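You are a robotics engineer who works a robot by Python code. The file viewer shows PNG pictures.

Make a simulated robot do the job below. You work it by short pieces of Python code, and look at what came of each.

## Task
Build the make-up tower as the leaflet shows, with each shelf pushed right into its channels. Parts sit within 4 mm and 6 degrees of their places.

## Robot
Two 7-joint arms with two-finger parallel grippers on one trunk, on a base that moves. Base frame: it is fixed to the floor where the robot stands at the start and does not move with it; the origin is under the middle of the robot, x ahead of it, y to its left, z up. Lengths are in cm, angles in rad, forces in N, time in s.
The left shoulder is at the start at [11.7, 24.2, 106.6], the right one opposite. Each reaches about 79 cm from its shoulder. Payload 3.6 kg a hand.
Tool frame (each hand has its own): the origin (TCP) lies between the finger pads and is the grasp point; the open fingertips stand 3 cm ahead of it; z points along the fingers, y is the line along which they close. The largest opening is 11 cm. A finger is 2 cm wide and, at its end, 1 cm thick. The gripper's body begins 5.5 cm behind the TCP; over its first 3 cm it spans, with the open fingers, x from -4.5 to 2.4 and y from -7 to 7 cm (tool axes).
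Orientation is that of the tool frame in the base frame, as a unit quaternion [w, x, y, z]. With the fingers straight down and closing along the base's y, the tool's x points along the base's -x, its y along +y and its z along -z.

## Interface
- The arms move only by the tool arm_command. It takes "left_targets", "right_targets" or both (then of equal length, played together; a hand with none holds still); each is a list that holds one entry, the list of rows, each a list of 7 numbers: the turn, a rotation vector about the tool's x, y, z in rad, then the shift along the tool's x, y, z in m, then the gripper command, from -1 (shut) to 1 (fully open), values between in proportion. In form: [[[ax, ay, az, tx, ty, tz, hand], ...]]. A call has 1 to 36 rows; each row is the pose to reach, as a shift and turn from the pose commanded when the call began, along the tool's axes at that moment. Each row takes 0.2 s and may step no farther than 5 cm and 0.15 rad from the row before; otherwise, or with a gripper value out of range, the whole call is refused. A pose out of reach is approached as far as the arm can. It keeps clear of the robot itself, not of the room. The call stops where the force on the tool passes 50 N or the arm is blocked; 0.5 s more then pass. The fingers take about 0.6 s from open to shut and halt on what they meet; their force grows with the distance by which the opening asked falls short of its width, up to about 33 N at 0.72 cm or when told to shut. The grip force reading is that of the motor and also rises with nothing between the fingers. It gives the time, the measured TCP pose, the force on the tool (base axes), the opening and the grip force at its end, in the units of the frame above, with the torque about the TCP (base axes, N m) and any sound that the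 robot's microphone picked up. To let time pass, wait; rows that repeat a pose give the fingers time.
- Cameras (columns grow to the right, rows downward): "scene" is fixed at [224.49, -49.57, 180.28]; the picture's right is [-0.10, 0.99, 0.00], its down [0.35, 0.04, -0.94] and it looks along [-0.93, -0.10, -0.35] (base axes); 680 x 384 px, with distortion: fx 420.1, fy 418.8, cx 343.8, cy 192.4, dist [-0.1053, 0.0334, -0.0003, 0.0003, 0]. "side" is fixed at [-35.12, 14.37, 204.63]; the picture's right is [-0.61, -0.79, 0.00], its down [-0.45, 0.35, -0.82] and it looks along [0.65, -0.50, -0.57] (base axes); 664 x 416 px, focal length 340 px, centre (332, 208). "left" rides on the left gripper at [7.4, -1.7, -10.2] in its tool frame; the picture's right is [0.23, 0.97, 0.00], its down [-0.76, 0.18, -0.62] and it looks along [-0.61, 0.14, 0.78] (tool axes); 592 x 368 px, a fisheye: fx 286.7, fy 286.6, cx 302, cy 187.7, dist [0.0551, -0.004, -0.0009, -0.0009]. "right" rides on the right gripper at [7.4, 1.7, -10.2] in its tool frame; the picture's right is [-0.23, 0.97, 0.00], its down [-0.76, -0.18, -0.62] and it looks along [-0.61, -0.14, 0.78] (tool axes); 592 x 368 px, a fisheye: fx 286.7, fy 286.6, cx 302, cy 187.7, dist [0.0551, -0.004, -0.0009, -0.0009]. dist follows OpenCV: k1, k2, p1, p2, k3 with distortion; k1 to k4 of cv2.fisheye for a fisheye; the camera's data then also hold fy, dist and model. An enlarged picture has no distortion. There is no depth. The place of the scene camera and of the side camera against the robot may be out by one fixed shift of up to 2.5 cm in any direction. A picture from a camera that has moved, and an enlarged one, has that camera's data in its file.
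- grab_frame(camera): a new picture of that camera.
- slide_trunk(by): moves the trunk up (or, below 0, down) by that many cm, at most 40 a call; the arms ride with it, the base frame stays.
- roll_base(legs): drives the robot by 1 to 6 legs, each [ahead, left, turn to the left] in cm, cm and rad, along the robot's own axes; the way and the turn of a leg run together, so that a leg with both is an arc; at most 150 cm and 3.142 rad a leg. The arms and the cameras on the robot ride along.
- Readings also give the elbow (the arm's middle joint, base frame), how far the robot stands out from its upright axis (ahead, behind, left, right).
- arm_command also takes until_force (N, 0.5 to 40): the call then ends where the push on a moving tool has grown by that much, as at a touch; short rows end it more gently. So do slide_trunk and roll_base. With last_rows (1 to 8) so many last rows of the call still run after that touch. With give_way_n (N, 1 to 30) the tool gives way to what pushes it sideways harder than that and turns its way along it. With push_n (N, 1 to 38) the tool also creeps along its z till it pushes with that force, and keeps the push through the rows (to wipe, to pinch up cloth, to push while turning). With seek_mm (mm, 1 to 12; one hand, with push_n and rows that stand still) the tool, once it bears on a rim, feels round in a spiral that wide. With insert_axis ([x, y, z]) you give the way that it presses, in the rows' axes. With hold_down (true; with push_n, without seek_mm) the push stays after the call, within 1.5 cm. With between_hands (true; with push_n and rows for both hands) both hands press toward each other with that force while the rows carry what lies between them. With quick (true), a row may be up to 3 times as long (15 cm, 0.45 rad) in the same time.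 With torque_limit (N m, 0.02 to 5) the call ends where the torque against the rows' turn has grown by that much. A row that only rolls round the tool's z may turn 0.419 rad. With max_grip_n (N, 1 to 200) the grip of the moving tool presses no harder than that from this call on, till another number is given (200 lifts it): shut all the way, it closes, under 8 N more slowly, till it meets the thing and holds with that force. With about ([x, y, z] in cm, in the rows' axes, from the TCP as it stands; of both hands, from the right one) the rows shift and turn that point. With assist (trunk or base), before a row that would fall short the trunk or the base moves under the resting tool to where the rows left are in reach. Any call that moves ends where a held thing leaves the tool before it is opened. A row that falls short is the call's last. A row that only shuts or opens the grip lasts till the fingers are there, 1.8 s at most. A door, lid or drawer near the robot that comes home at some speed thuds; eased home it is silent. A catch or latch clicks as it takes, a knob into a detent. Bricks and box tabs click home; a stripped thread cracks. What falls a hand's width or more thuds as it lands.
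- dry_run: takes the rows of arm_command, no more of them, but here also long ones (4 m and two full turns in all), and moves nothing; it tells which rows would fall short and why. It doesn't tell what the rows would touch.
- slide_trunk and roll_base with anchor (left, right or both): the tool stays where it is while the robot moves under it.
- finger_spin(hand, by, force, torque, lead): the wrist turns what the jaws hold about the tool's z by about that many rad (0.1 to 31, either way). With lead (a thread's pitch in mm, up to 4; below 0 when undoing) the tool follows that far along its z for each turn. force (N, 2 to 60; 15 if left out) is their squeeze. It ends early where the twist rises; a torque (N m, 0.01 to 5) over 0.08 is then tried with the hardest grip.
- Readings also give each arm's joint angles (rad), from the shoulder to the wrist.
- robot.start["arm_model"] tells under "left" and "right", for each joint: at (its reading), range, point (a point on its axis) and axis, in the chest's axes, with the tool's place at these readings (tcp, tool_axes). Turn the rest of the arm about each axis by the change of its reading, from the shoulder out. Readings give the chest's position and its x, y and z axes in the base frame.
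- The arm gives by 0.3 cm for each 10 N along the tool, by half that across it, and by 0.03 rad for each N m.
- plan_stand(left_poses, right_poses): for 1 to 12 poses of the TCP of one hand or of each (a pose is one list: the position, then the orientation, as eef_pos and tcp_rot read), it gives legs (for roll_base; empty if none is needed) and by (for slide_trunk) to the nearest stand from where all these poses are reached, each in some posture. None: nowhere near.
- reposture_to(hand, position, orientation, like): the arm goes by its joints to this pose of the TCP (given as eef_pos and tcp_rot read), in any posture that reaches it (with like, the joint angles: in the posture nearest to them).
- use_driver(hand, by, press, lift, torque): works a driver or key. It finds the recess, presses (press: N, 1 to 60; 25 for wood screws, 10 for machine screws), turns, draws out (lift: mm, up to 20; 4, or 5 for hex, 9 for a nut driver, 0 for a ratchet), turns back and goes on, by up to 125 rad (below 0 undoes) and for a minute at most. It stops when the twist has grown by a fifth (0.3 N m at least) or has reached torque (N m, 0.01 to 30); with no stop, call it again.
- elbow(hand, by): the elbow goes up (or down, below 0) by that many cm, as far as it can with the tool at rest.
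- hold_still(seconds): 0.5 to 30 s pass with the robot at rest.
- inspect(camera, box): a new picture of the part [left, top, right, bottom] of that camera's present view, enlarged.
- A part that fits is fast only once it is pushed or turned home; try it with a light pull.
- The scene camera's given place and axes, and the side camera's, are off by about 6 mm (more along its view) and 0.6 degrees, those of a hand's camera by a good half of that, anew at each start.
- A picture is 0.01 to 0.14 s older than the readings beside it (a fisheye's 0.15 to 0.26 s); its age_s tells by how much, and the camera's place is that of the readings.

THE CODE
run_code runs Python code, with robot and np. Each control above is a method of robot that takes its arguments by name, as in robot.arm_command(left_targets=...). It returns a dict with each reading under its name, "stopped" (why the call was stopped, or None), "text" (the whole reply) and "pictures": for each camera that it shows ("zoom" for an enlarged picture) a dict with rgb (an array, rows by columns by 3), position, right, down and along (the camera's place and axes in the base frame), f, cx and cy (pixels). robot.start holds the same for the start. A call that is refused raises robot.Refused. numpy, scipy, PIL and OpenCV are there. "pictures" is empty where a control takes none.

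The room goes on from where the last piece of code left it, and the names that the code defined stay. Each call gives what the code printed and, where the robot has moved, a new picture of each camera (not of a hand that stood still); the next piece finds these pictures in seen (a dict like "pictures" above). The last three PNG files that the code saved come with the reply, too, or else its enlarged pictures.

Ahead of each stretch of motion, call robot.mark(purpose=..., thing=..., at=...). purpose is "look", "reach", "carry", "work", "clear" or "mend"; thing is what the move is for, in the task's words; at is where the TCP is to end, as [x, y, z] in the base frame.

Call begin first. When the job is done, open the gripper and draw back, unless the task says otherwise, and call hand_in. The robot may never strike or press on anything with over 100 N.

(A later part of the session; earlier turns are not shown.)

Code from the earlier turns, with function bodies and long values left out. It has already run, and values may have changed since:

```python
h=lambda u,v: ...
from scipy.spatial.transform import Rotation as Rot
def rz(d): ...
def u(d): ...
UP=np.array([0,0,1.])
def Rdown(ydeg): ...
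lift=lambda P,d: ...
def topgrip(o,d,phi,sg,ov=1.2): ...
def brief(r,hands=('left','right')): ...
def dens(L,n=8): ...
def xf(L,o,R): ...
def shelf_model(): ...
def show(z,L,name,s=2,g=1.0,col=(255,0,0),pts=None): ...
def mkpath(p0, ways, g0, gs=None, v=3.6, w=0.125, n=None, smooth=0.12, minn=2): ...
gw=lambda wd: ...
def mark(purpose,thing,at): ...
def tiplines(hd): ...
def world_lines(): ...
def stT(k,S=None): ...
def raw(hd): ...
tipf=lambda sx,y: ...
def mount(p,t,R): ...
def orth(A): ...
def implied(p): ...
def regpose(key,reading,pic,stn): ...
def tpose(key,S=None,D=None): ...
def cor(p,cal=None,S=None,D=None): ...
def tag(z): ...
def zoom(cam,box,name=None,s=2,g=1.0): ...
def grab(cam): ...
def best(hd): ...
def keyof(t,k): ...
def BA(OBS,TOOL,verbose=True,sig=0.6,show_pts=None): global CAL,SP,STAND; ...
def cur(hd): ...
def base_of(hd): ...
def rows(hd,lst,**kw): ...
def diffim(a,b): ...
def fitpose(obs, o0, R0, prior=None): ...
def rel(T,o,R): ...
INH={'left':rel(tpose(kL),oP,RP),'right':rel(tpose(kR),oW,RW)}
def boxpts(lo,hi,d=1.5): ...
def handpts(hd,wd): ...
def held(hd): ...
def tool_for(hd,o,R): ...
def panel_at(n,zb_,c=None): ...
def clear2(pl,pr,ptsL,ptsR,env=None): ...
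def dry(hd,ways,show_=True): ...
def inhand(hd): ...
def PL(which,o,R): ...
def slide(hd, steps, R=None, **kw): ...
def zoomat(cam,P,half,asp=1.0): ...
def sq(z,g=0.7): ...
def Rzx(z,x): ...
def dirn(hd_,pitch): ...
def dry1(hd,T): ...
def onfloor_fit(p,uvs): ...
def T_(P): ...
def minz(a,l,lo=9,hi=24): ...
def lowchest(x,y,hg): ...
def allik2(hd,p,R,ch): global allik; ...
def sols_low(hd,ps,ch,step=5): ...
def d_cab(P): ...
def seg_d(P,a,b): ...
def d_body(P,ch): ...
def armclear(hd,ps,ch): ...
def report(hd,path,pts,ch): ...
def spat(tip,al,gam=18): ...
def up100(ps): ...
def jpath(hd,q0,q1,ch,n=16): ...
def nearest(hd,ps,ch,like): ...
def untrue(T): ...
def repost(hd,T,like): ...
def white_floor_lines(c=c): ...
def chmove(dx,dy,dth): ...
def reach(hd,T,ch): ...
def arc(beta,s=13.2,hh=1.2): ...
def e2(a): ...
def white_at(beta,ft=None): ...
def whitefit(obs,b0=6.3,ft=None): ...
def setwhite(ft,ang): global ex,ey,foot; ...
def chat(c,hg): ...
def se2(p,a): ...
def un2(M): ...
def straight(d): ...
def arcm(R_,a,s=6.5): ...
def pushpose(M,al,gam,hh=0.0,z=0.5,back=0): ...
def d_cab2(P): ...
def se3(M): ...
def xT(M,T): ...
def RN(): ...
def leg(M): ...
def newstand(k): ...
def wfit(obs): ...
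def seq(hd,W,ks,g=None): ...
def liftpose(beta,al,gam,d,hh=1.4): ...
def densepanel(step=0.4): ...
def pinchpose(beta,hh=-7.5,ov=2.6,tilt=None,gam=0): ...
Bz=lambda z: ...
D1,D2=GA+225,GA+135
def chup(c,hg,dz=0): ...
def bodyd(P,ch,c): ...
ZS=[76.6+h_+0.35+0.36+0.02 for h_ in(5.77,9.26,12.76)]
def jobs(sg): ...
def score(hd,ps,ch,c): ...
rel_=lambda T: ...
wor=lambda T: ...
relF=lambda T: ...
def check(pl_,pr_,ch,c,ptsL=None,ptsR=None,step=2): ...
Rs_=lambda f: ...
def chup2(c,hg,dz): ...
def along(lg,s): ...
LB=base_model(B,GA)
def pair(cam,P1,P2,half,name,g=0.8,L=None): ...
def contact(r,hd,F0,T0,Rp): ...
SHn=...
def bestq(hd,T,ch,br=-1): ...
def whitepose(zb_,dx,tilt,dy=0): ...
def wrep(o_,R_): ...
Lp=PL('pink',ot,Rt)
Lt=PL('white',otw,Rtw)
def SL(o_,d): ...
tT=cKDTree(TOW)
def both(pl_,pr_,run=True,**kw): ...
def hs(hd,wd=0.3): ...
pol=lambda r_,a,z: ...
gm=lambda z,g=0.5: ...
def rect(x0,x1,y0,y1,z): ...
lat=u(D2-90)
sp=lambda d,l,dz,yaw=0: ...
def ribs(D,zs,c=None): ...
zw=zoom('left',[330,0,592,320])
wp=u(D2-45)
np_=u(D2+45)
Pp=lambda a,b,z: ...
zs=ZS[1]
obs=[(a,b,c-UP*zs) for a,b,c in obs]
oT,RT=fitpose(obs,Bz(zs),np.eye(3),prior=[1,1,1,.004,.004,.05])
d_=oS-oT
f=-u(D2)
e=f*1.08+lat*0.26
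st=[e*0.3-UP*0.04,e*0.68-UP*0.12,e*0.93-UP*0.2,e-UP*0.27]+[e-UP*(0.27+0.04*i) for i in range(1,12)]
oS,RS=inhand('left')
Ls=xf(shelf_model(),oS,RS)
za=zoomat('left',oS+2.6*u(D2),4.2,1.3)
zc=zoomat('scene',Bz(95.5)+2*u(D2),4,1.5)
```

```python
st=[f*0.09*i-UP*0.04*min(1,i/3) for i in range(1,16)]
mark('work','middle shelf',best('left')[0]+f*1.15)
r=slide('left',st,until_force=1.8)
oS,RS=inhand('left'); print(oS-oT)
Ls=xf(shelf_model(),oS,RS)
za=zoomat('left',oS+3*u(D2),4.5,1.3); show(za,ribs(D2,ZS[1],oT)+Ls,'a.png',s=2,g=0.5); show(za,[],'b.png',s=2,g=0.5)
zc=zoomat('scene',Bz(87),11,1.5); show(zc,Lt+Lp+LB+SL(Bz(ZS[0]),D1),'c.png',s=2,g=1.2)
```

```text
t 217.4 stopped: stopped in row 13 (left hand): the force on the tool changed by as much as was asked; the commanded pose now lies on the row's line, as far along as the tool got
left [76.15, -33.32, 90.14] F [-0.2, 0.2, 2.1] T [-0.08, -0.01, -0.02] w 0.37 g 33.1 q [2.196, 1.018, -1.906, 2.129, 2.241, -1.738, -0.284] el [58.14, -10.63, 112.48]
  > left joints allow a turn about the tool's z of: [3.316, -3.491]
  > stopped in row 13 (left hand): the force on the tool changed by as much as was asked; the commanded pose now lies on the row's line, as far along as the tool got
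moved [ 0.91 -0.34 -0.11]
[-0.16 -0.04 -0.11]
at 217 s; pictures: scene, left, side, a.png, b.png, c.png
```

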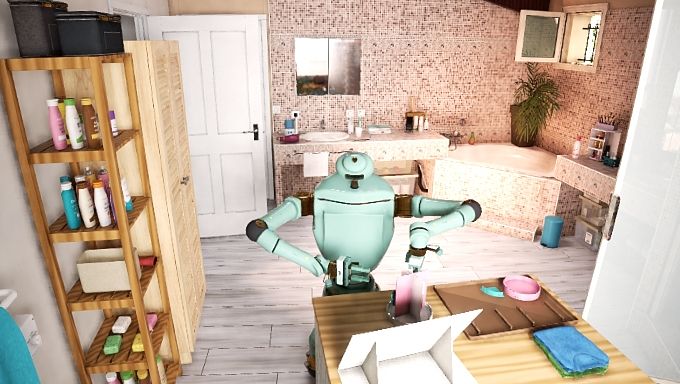

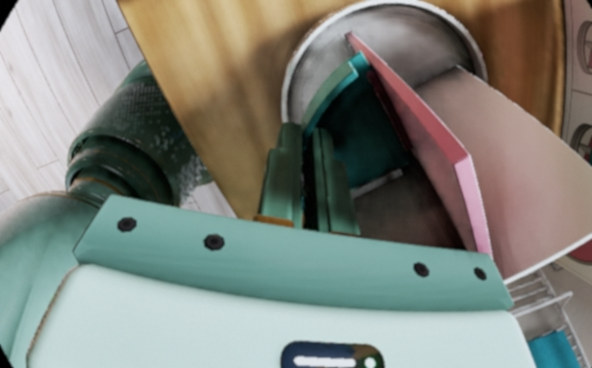

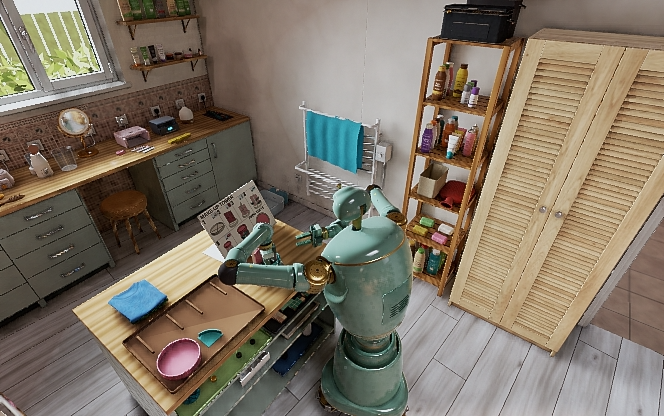

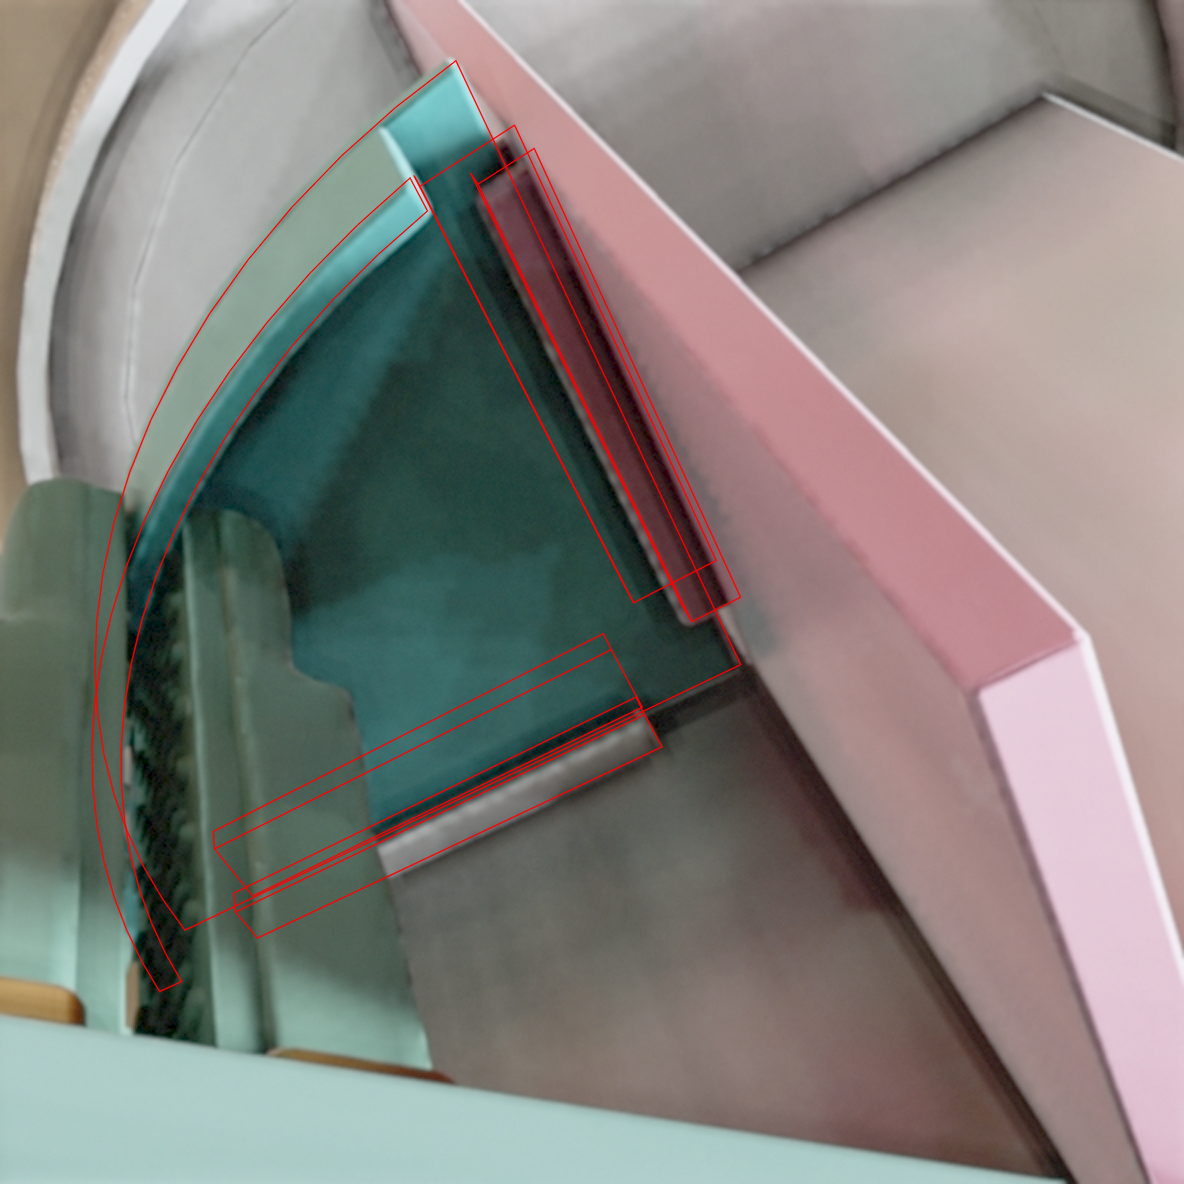

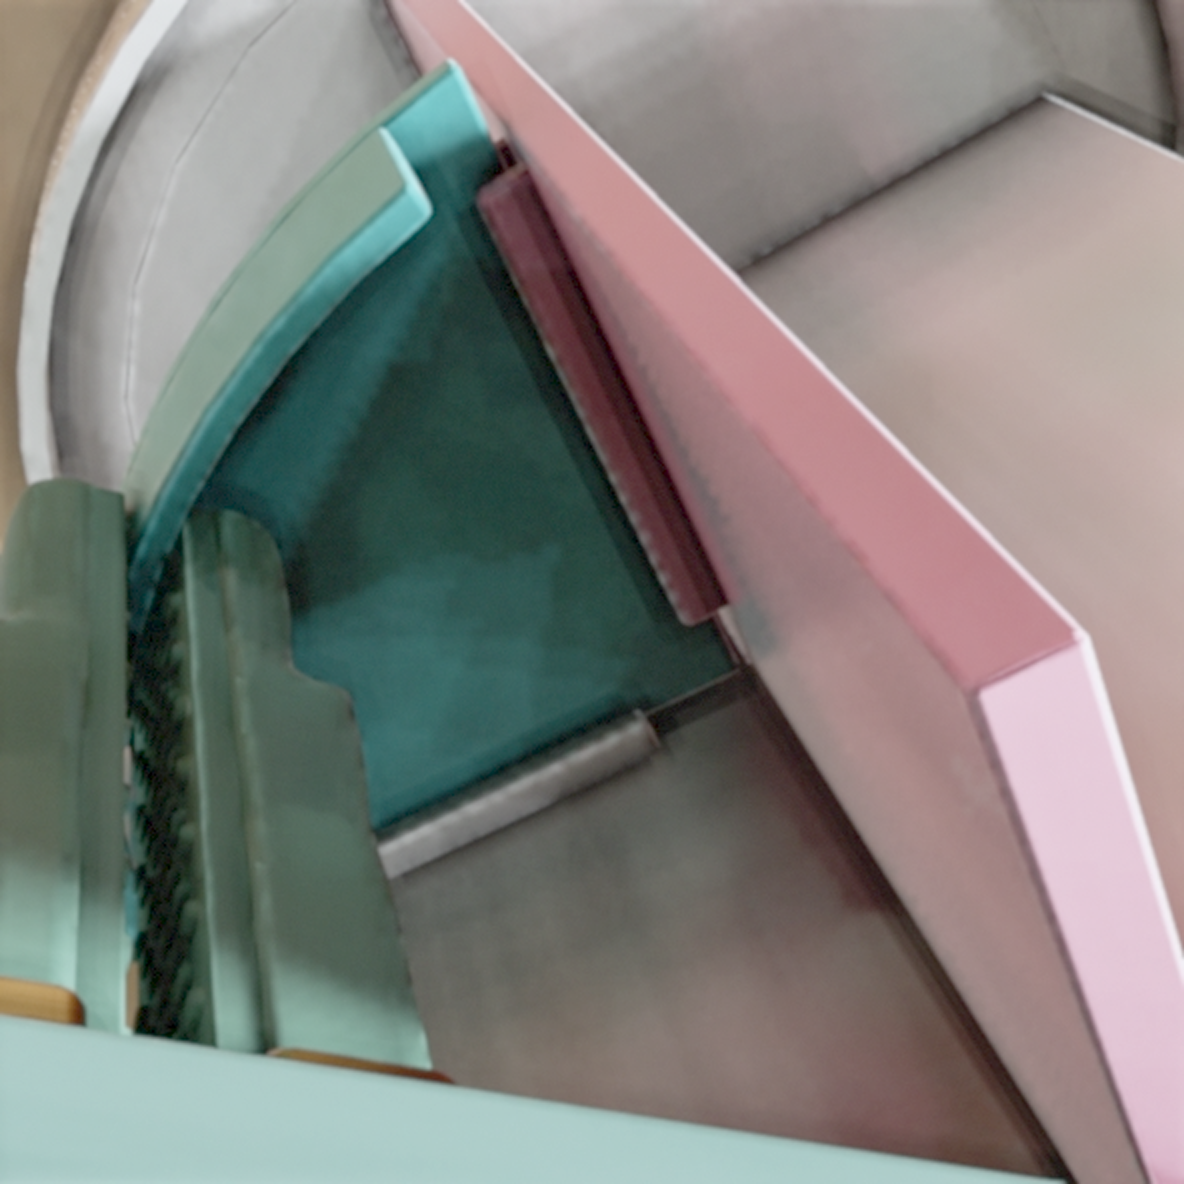

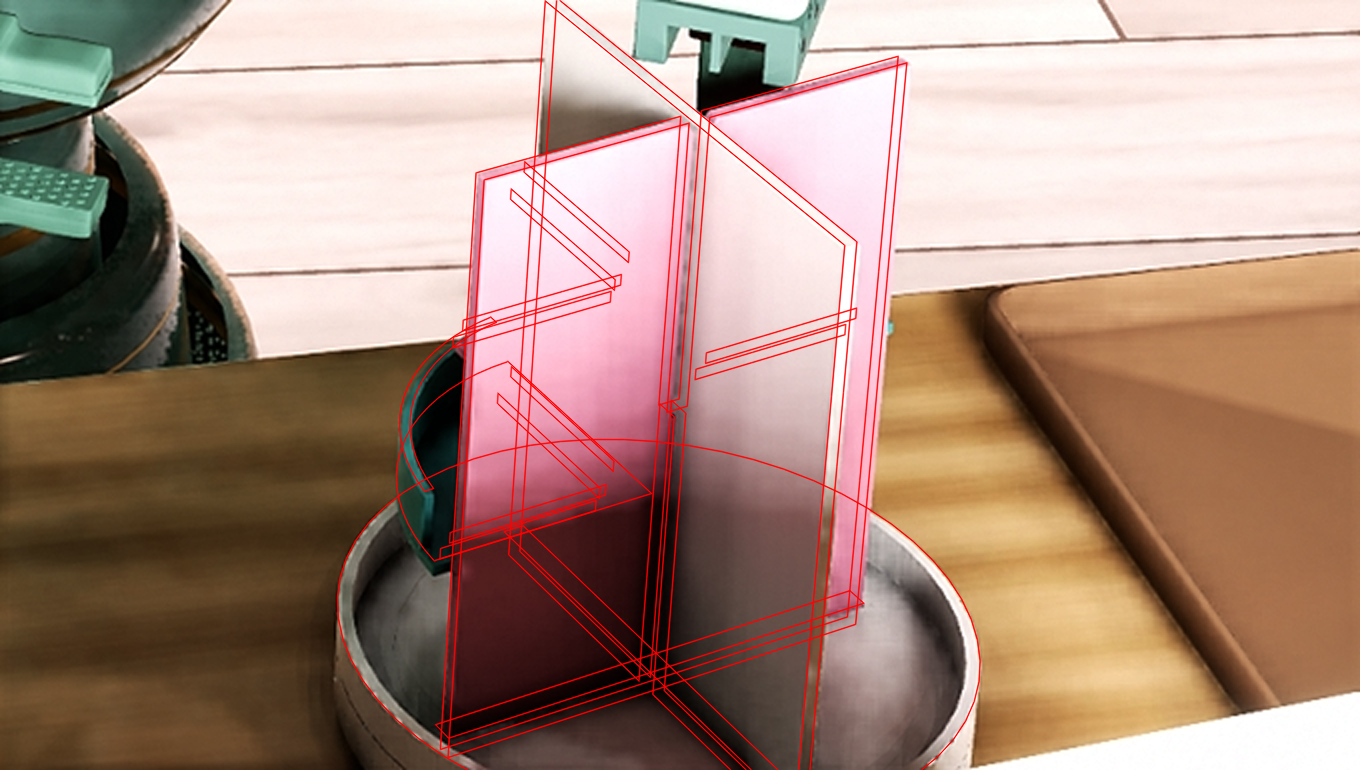

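```python
st=[f*0.06*i+UP*0.05*min(1,i/2) for i in range(1,8)]
mark('work','middle shelf',best('left')[0]+f*0.3)
r=slide('left',st,until_force=2.5)
oS,RS=inhand('left'); print(oS-oT)
Ls=xf(shelf_model(),oS,RS)
za=zoomat('left',oS+3*u(D2),4.5,1.3); show(za,[],'b.png',s=2,g=0.45)
zc=zoomat('scene',Bz(87),11,1.5); show(zc,Lt+Lp+LB+SL(Bz(ZS[0]),D1),'c.png',s=2,g=1.2)
```

```text
t 219.1 stopped: None
left [76.58, -33.47, 90.36] F [-1.8, 1.0, -0.8] T [0.01, 0.06, -0.01] w 0.37 g 33.0 q [2.194, 1.002, -1.904, 2.108, 2.25, -1.742, -0.29] el [58.3, -10.87, 112.44]
  > left joints allow a turn about the tool's z of: [3.316, -3.491]
moved [0.4  0.   0.09]
[ 0.22 -0.01 -0.07]
at 219 s; pictures: scene, left, side, b.png, c.png
```

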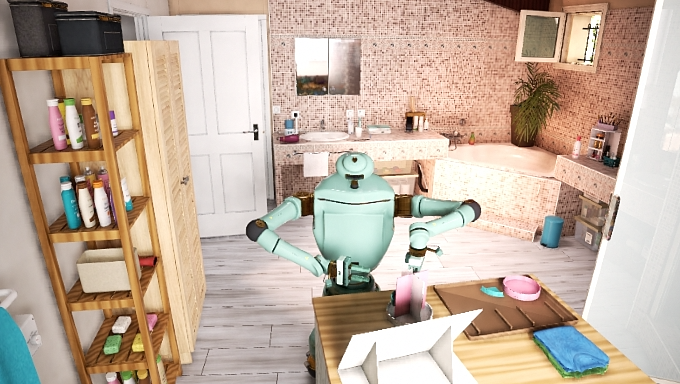

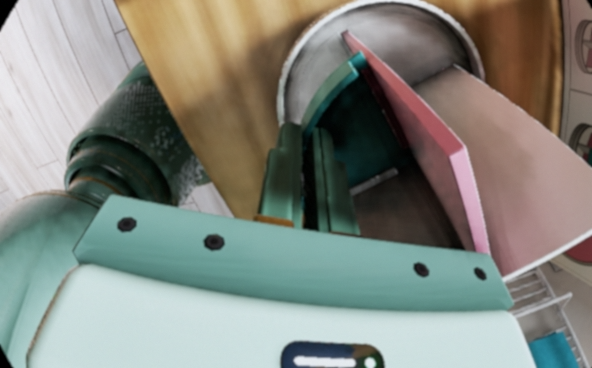

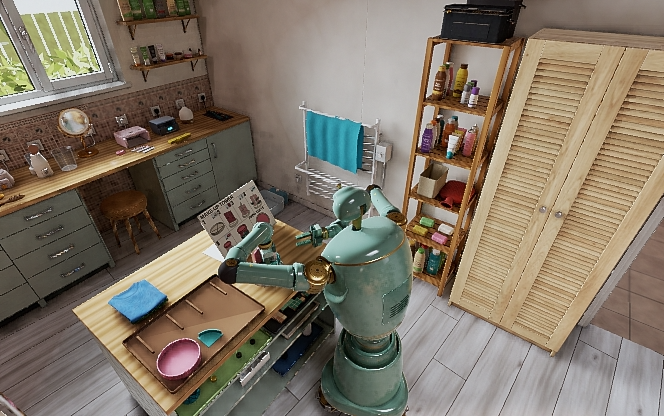

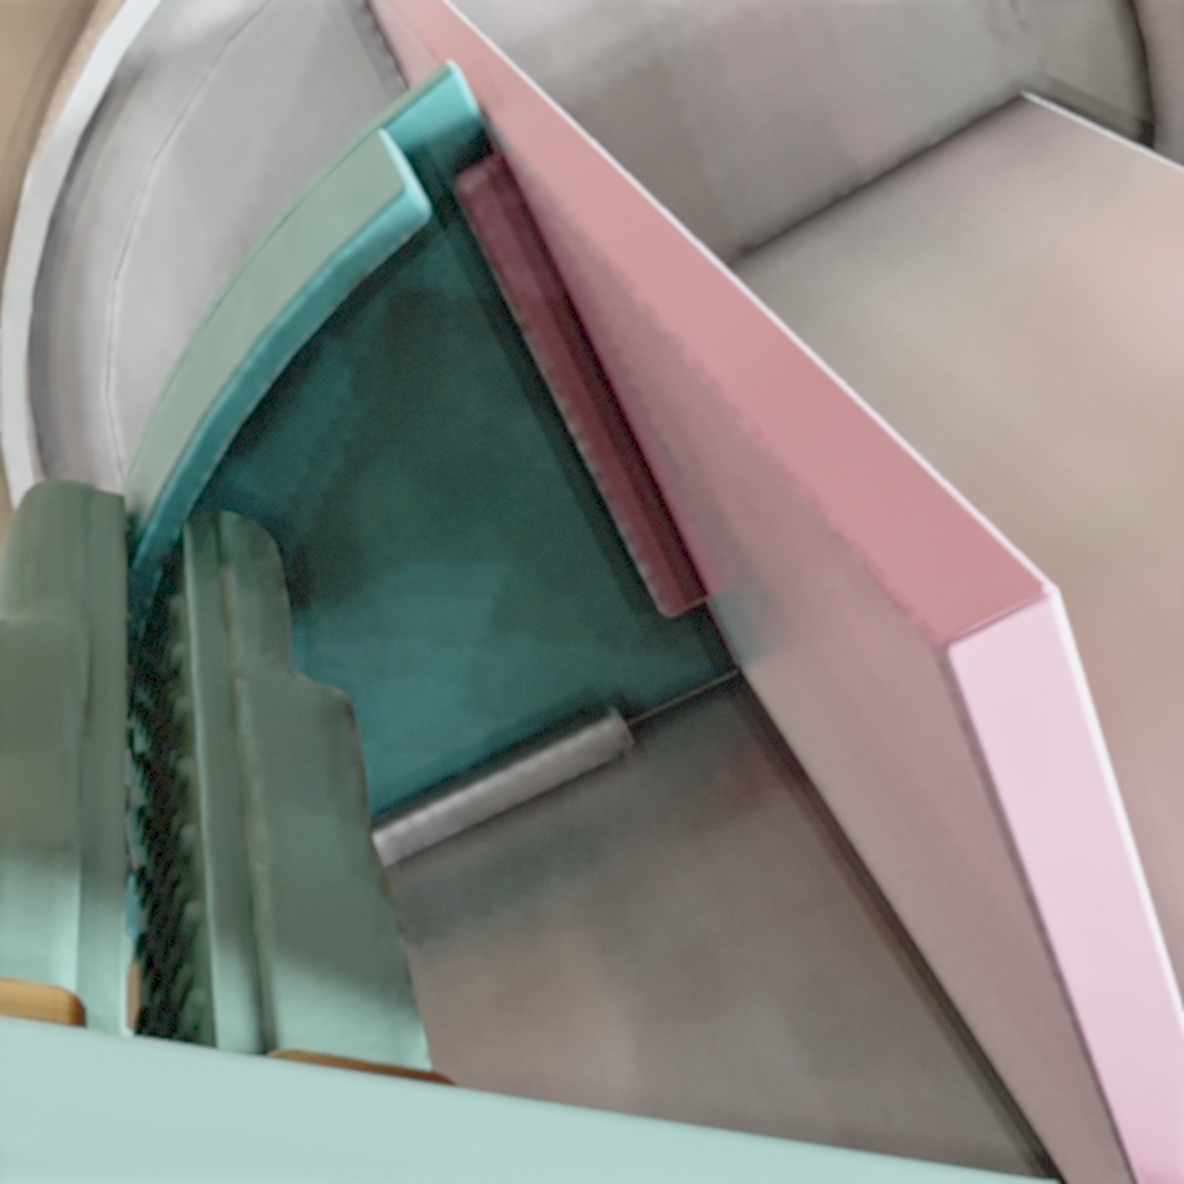

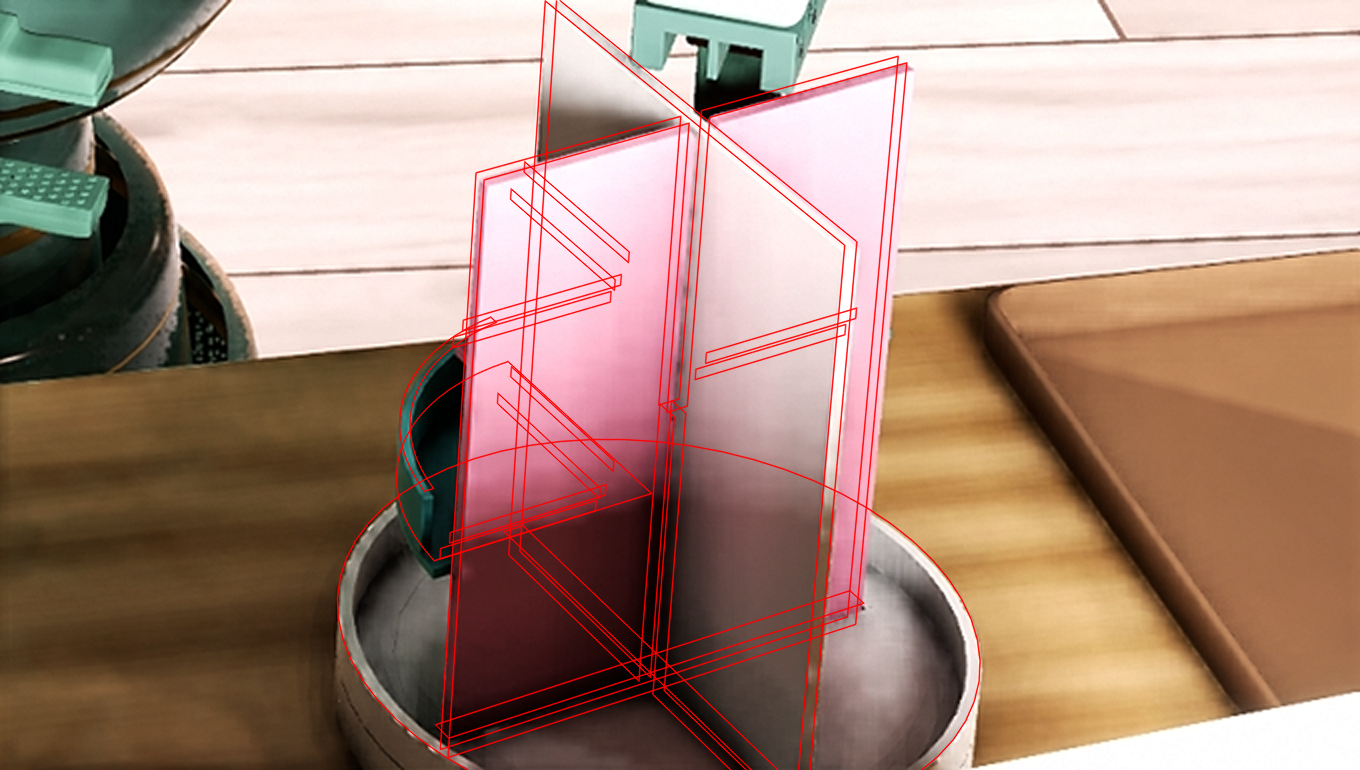

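```python
T0=best('left'); g=gw(2.2)
G3=topgrip(*SHn[3],0,-1,1.15)
W=[lift(T0,3.0),(T0[0]+UP*5+u(D2)*6+lat*3,Rdown(8)),(np.array([66.5,-8,92.]),Rdown(125)),lift(G3,5.5),G3]
pl_=[(T0[0],T0[1],g)]+mkpath(T0,W,g,v=3.8,w=0.135,smooth=0.06)
print(len(pl_))
HP=handpts('left',2.2)
print([round(float(tT.query(p[0]+HP@p[1].T)[0].min()),1) for p in pl_])
print([(p[0]-T0[0]).round(1) for p in pl_[:6]]); print([(p[0]-G3[0]).round(1) for p in pl_[-5:]])
r=both(pl_,None,run=False)
```

```text
28
[0.3, 1.0, 2.4, 2.9, 4.0, 5.4, 5.6, 6.2, 7.3, 7.6, 8.4, 9.4, 10.1, 11.1, 12.3, 12.7, 13.3, 14.2, 15.4, 16.8, 18.3, 19.7, 21.5, 23.5, 24.0, 24.3, 24.3, 24.3]
[array([0., 0., 0.]), array([-0. ,  0. ,  0.7]), array([-0.2,  0.2,  2.5]), array([-1.6,  1.3,  3.6]), array([-3.4,  2.8,  4.3]), array([-4.9,  4.2,  4.9])]
[array([-0.1, -3.1,  7.6]), array([-0. , -0.8,  5.8]), array([-0. , -0. ,  2.9]), array([-0. , -0. ,  0.7]), array([0., 0., 0.])]
every row is in reach
at 219 s; pictures: scene, side
```

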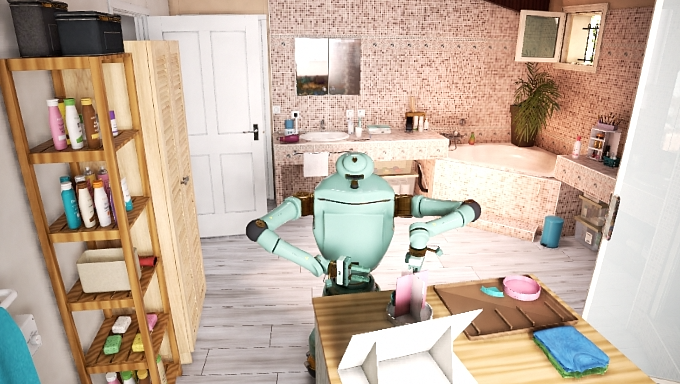

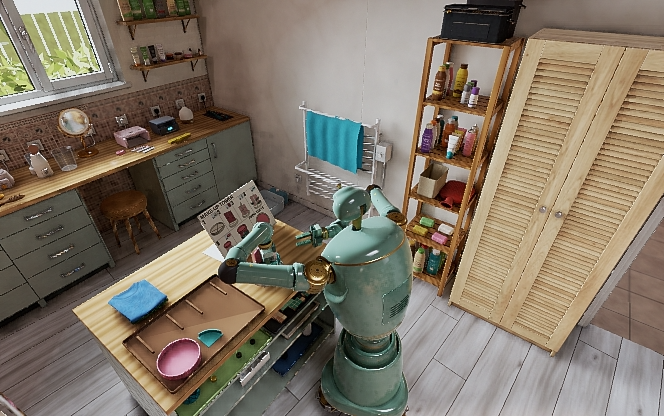

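```python
pl_=[(T0[0],T0[1],g)]+mkpath(T0,[lift(T0,3.0)],g,v=2.0,n=3)
mark('clear','middle shelf',pl_[-1][0])
r=both(pl_,None)
za=zoomat('left',Bz(ZS[1])+3.5*u(D2),5,1.3); show(za,[],'b.png',s=2,g=0.45)
zc=zoomat('scene',Bz(87),11,1.5); show(zc,Lt+Lp+LB+SL(Bz(ZS[0]),D1),'c.png',s=2,g=1.2)
```

```text
every row is in reach
left err [ 0.18 -0.13 -0.08] [-0.07 -0.14 -0.02]
t 220.5 stopped: None
left [76.77, -33.51, 93.2] F [-0.2, -0.4, -0.9] T [0.06, 0.01, -0.01] w 2.21 g 0.1 q [2.264, 0.995, -1.887, 2.091, 2.349, -1.806, -0.274] el [58.16, -11.16, 113.77]
  > left joints allow a turn about the tool's z of: [3.491, -3.665]
at 220 s; pictures: scene, left, side, b.png, c.png
```

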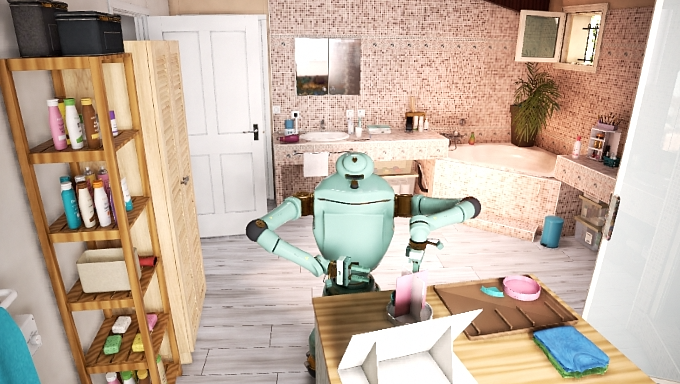

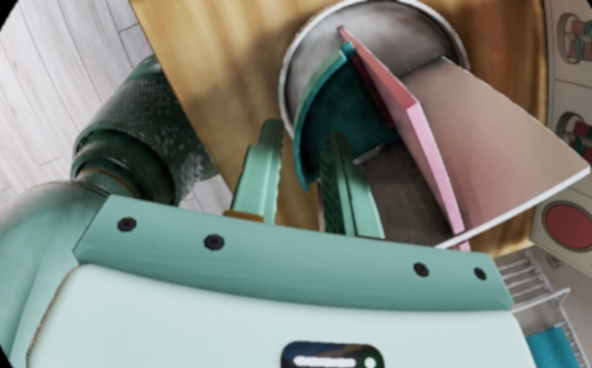

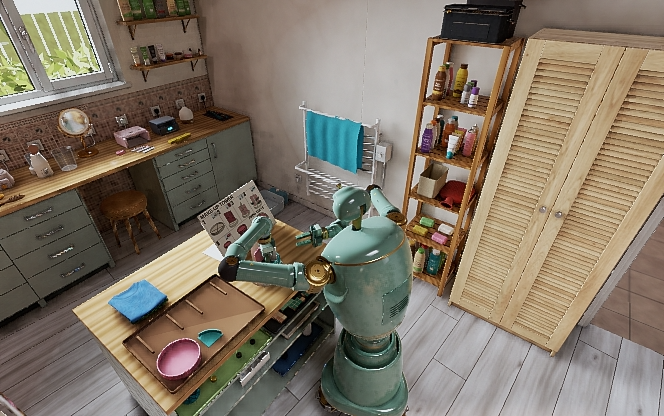

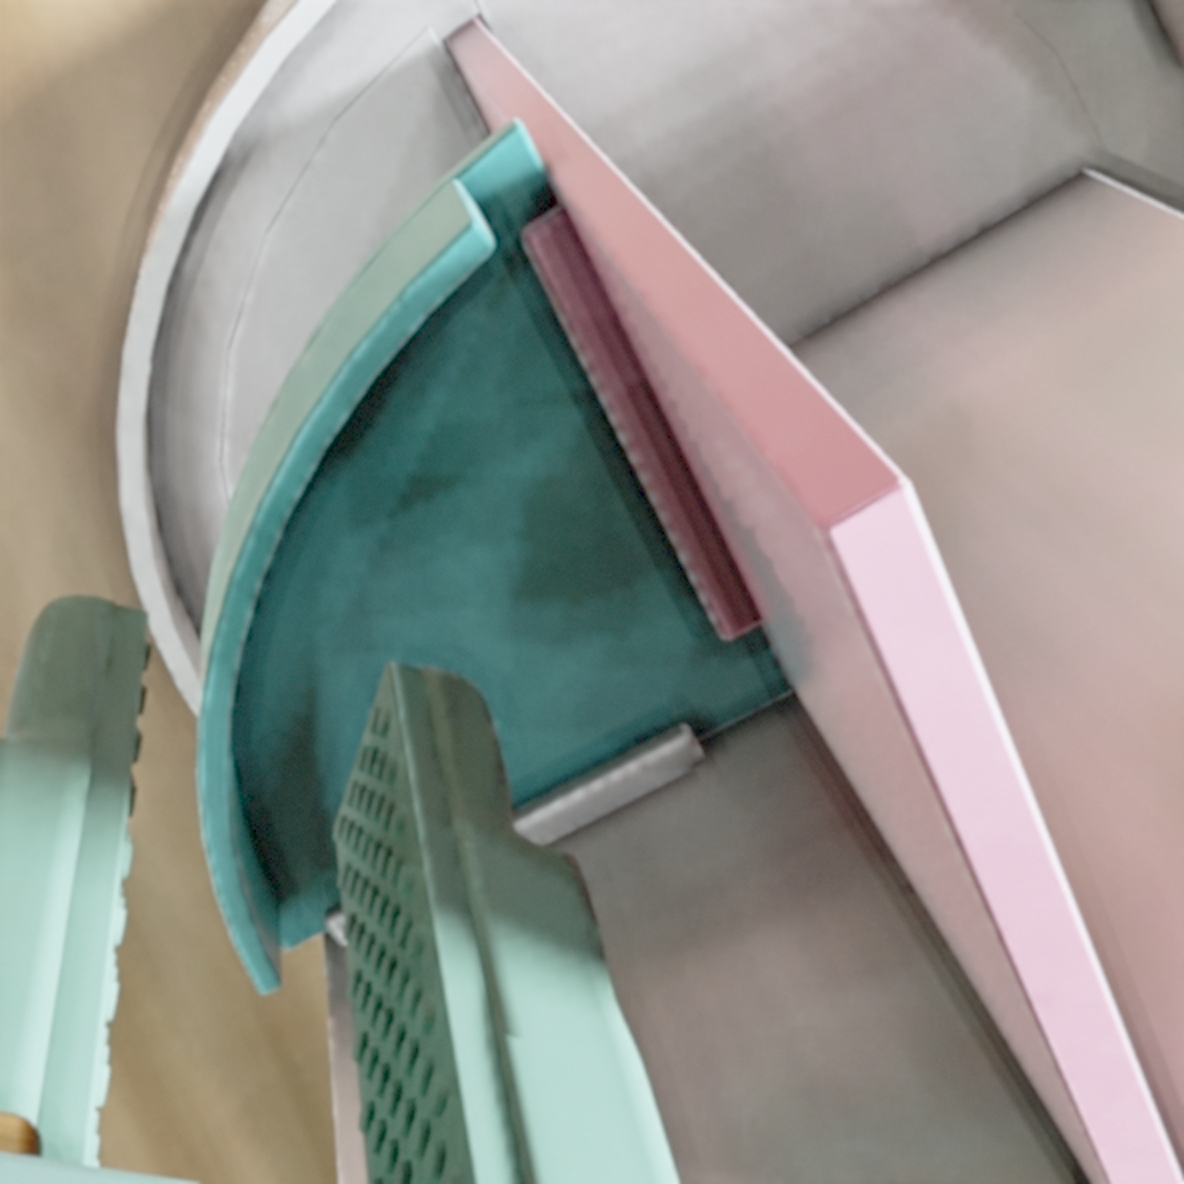

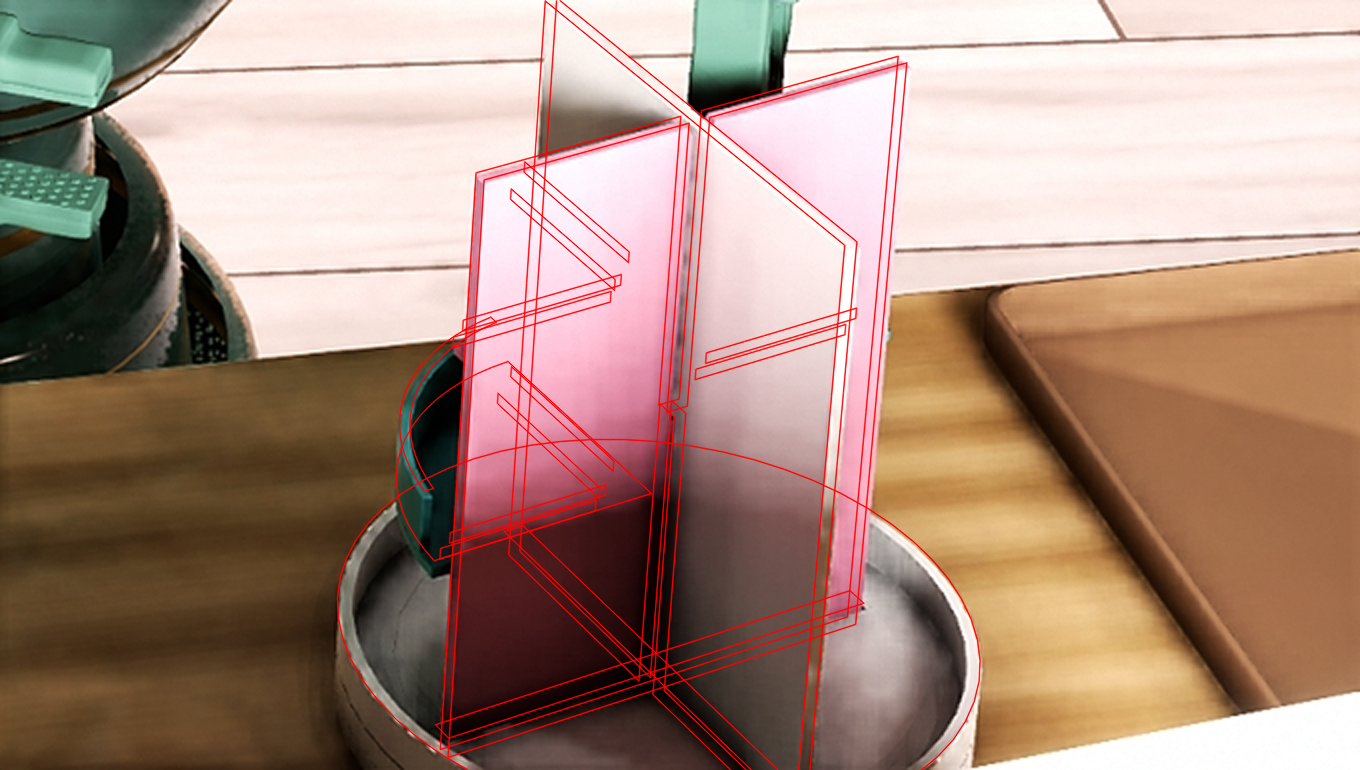

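```python
T0=best('left')
W=[(T0[0]+UP*1.5+u(D2)*6+lat*3,Rdown(8)),(np.array([66.5,-8,92.]),Rdown(125)),lift(G3,5.5),G3]
pl_=mkpath(T0,W,g,v=3.8,w=0.135,smooth=0.06)
print(len(pl_),min(tT.query(p[0]+HP@p[1].T)[0].min() for p in pl_))
mark('reach','high shelf',G3[0])
r=both(pl_,None)
TL=best('left')
za=zoomat('left',SHn[3][0]+4.5*u(331.6),6,1.3); show(za,SL(*SHn[3]),'a.png',s=2,g=0.8)
zs=zoomat('side',Bz(86),12,1.3); show(zs,Lt+Lp+LB+SL(Bz(ZS[1]),D2),'b.png',s=2,g=0.7)
```

```text
26 2.3486751234045937
every row is in reach
left err [-0.19  0.18 -0.02] [-0.02  0.03 -0.05]
t 226.1 stopped: None
left [66.77, 1.13, 80.49] F [0.1, -0.3, -0.3] T [0.01, 0.01, 0.01] w 2.21 g 0.1 q [2.325, 1.7, -2.227, 1.6, 2.012, -1.677, 1.44] el [39.19, -5.78, 104.84]
  > left joints allow a turn about the tool's z of: [4.363, -1.571]
at 226 s; pictures: scene, left, side, a.png, b.png
```

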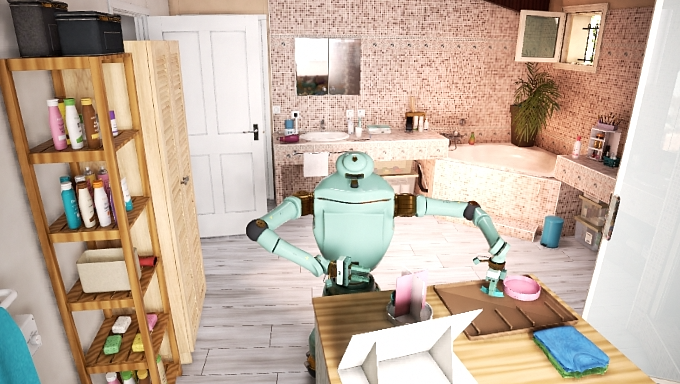

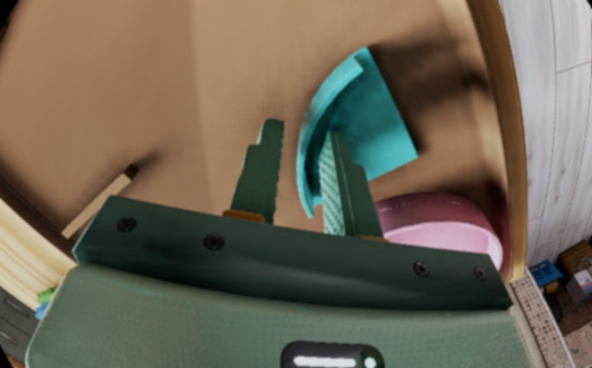

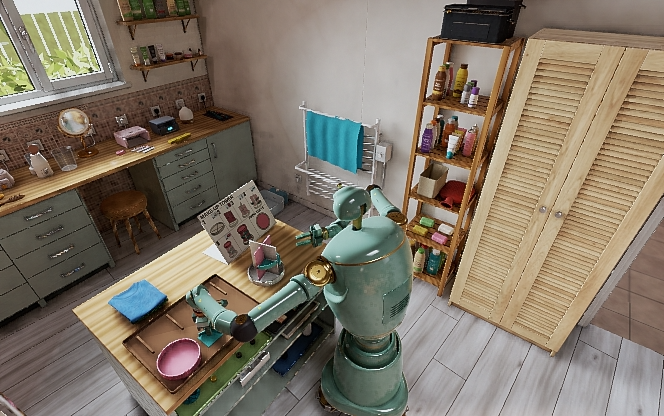

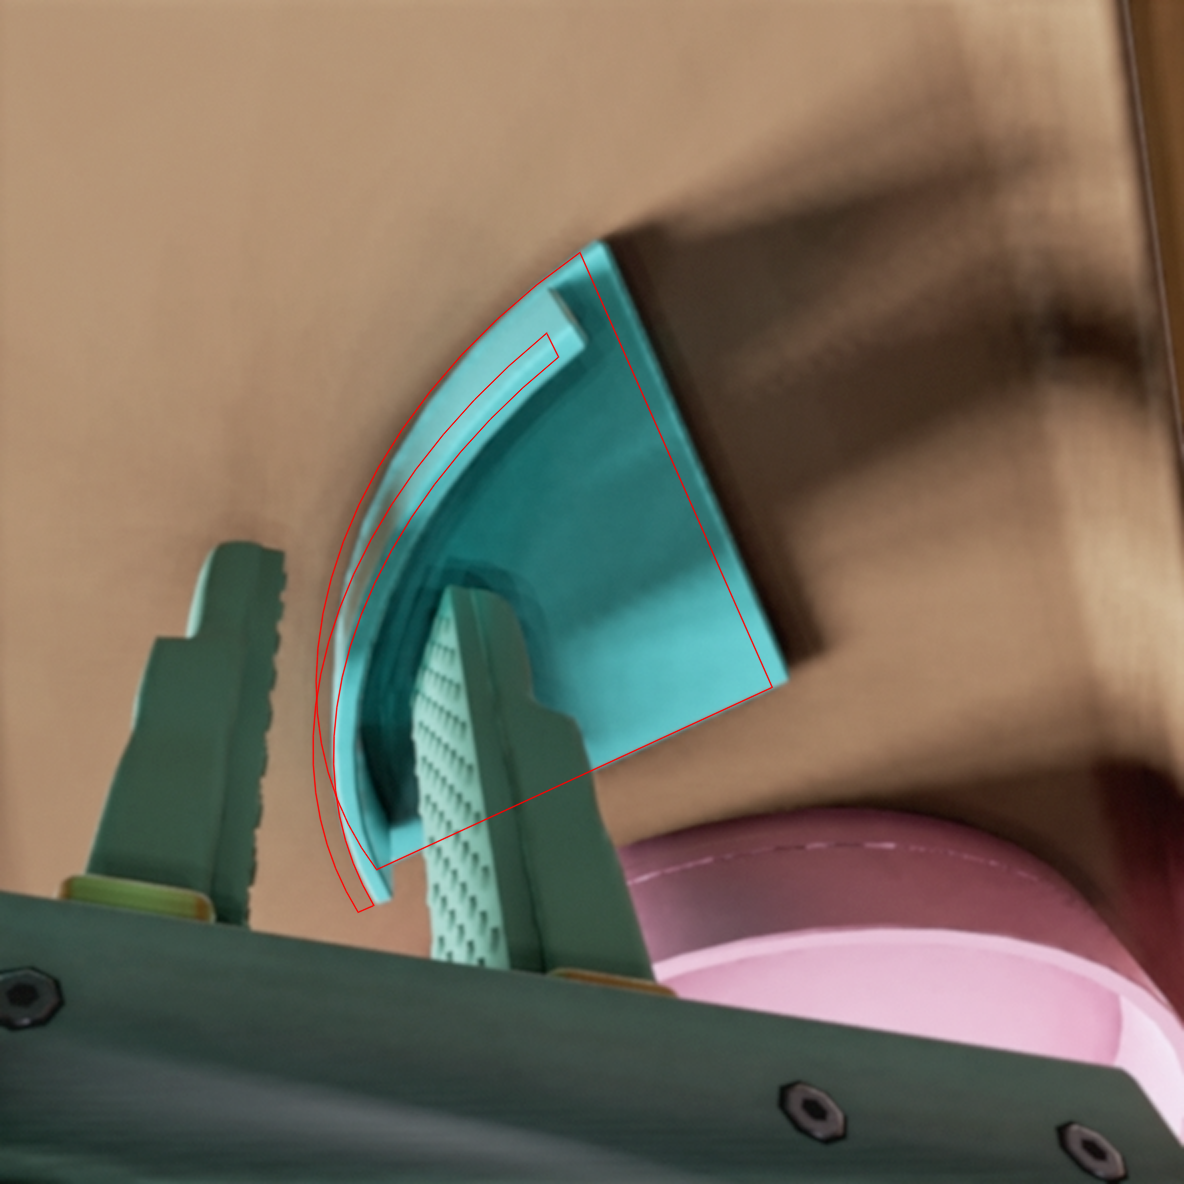

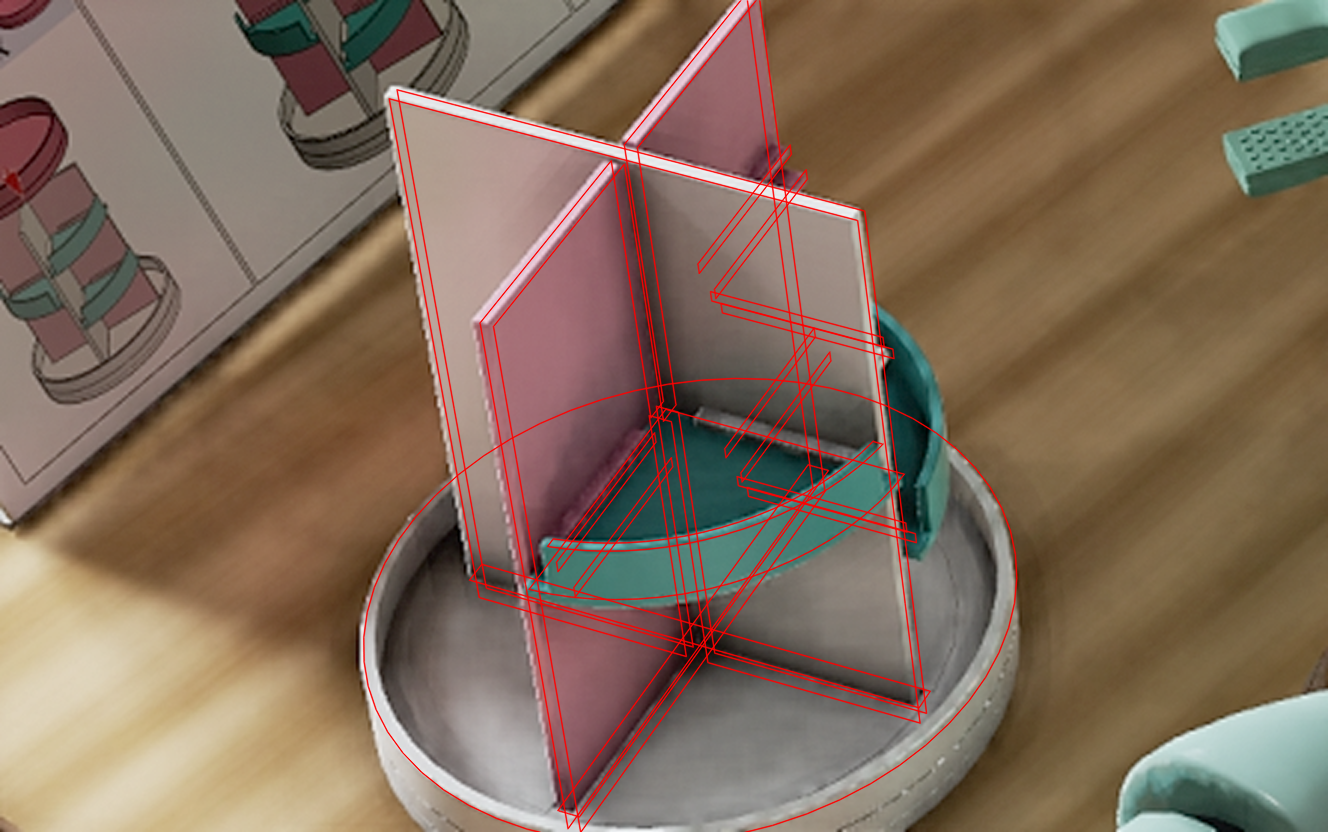

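```python
r=rows('left',[[0,0,0,0,0,0,-1]]); brief(r,('left',))
TL=best('left')
za=zoomat('left',SHn[3][0]+4.5*u(331.6),6,1.3); 
show(za,xf(shelf_model(),TL[0]+TL[1]@np.array([0.09,7.47,3.62]),TL[1]@INH['left'][1]),'a.png',s=2,g=0.8)
```

```text
t 226.6 stopped: None
left [66.78, 1.02, 80.57] F [-0.5, 0.7, 0.5] T [-0.03, 0.0, 0.01] w 0.37 g 33.1 q [2.325, 1.698, -2.225, 1.604, 2.014, -1.679, 1.443] el [39.21, -5.82, 104.46]
  > left joints allow a turn about the tool's z of: [4.363, -1.571]
at 227 s; pictures: scene, left, side, a.png
```

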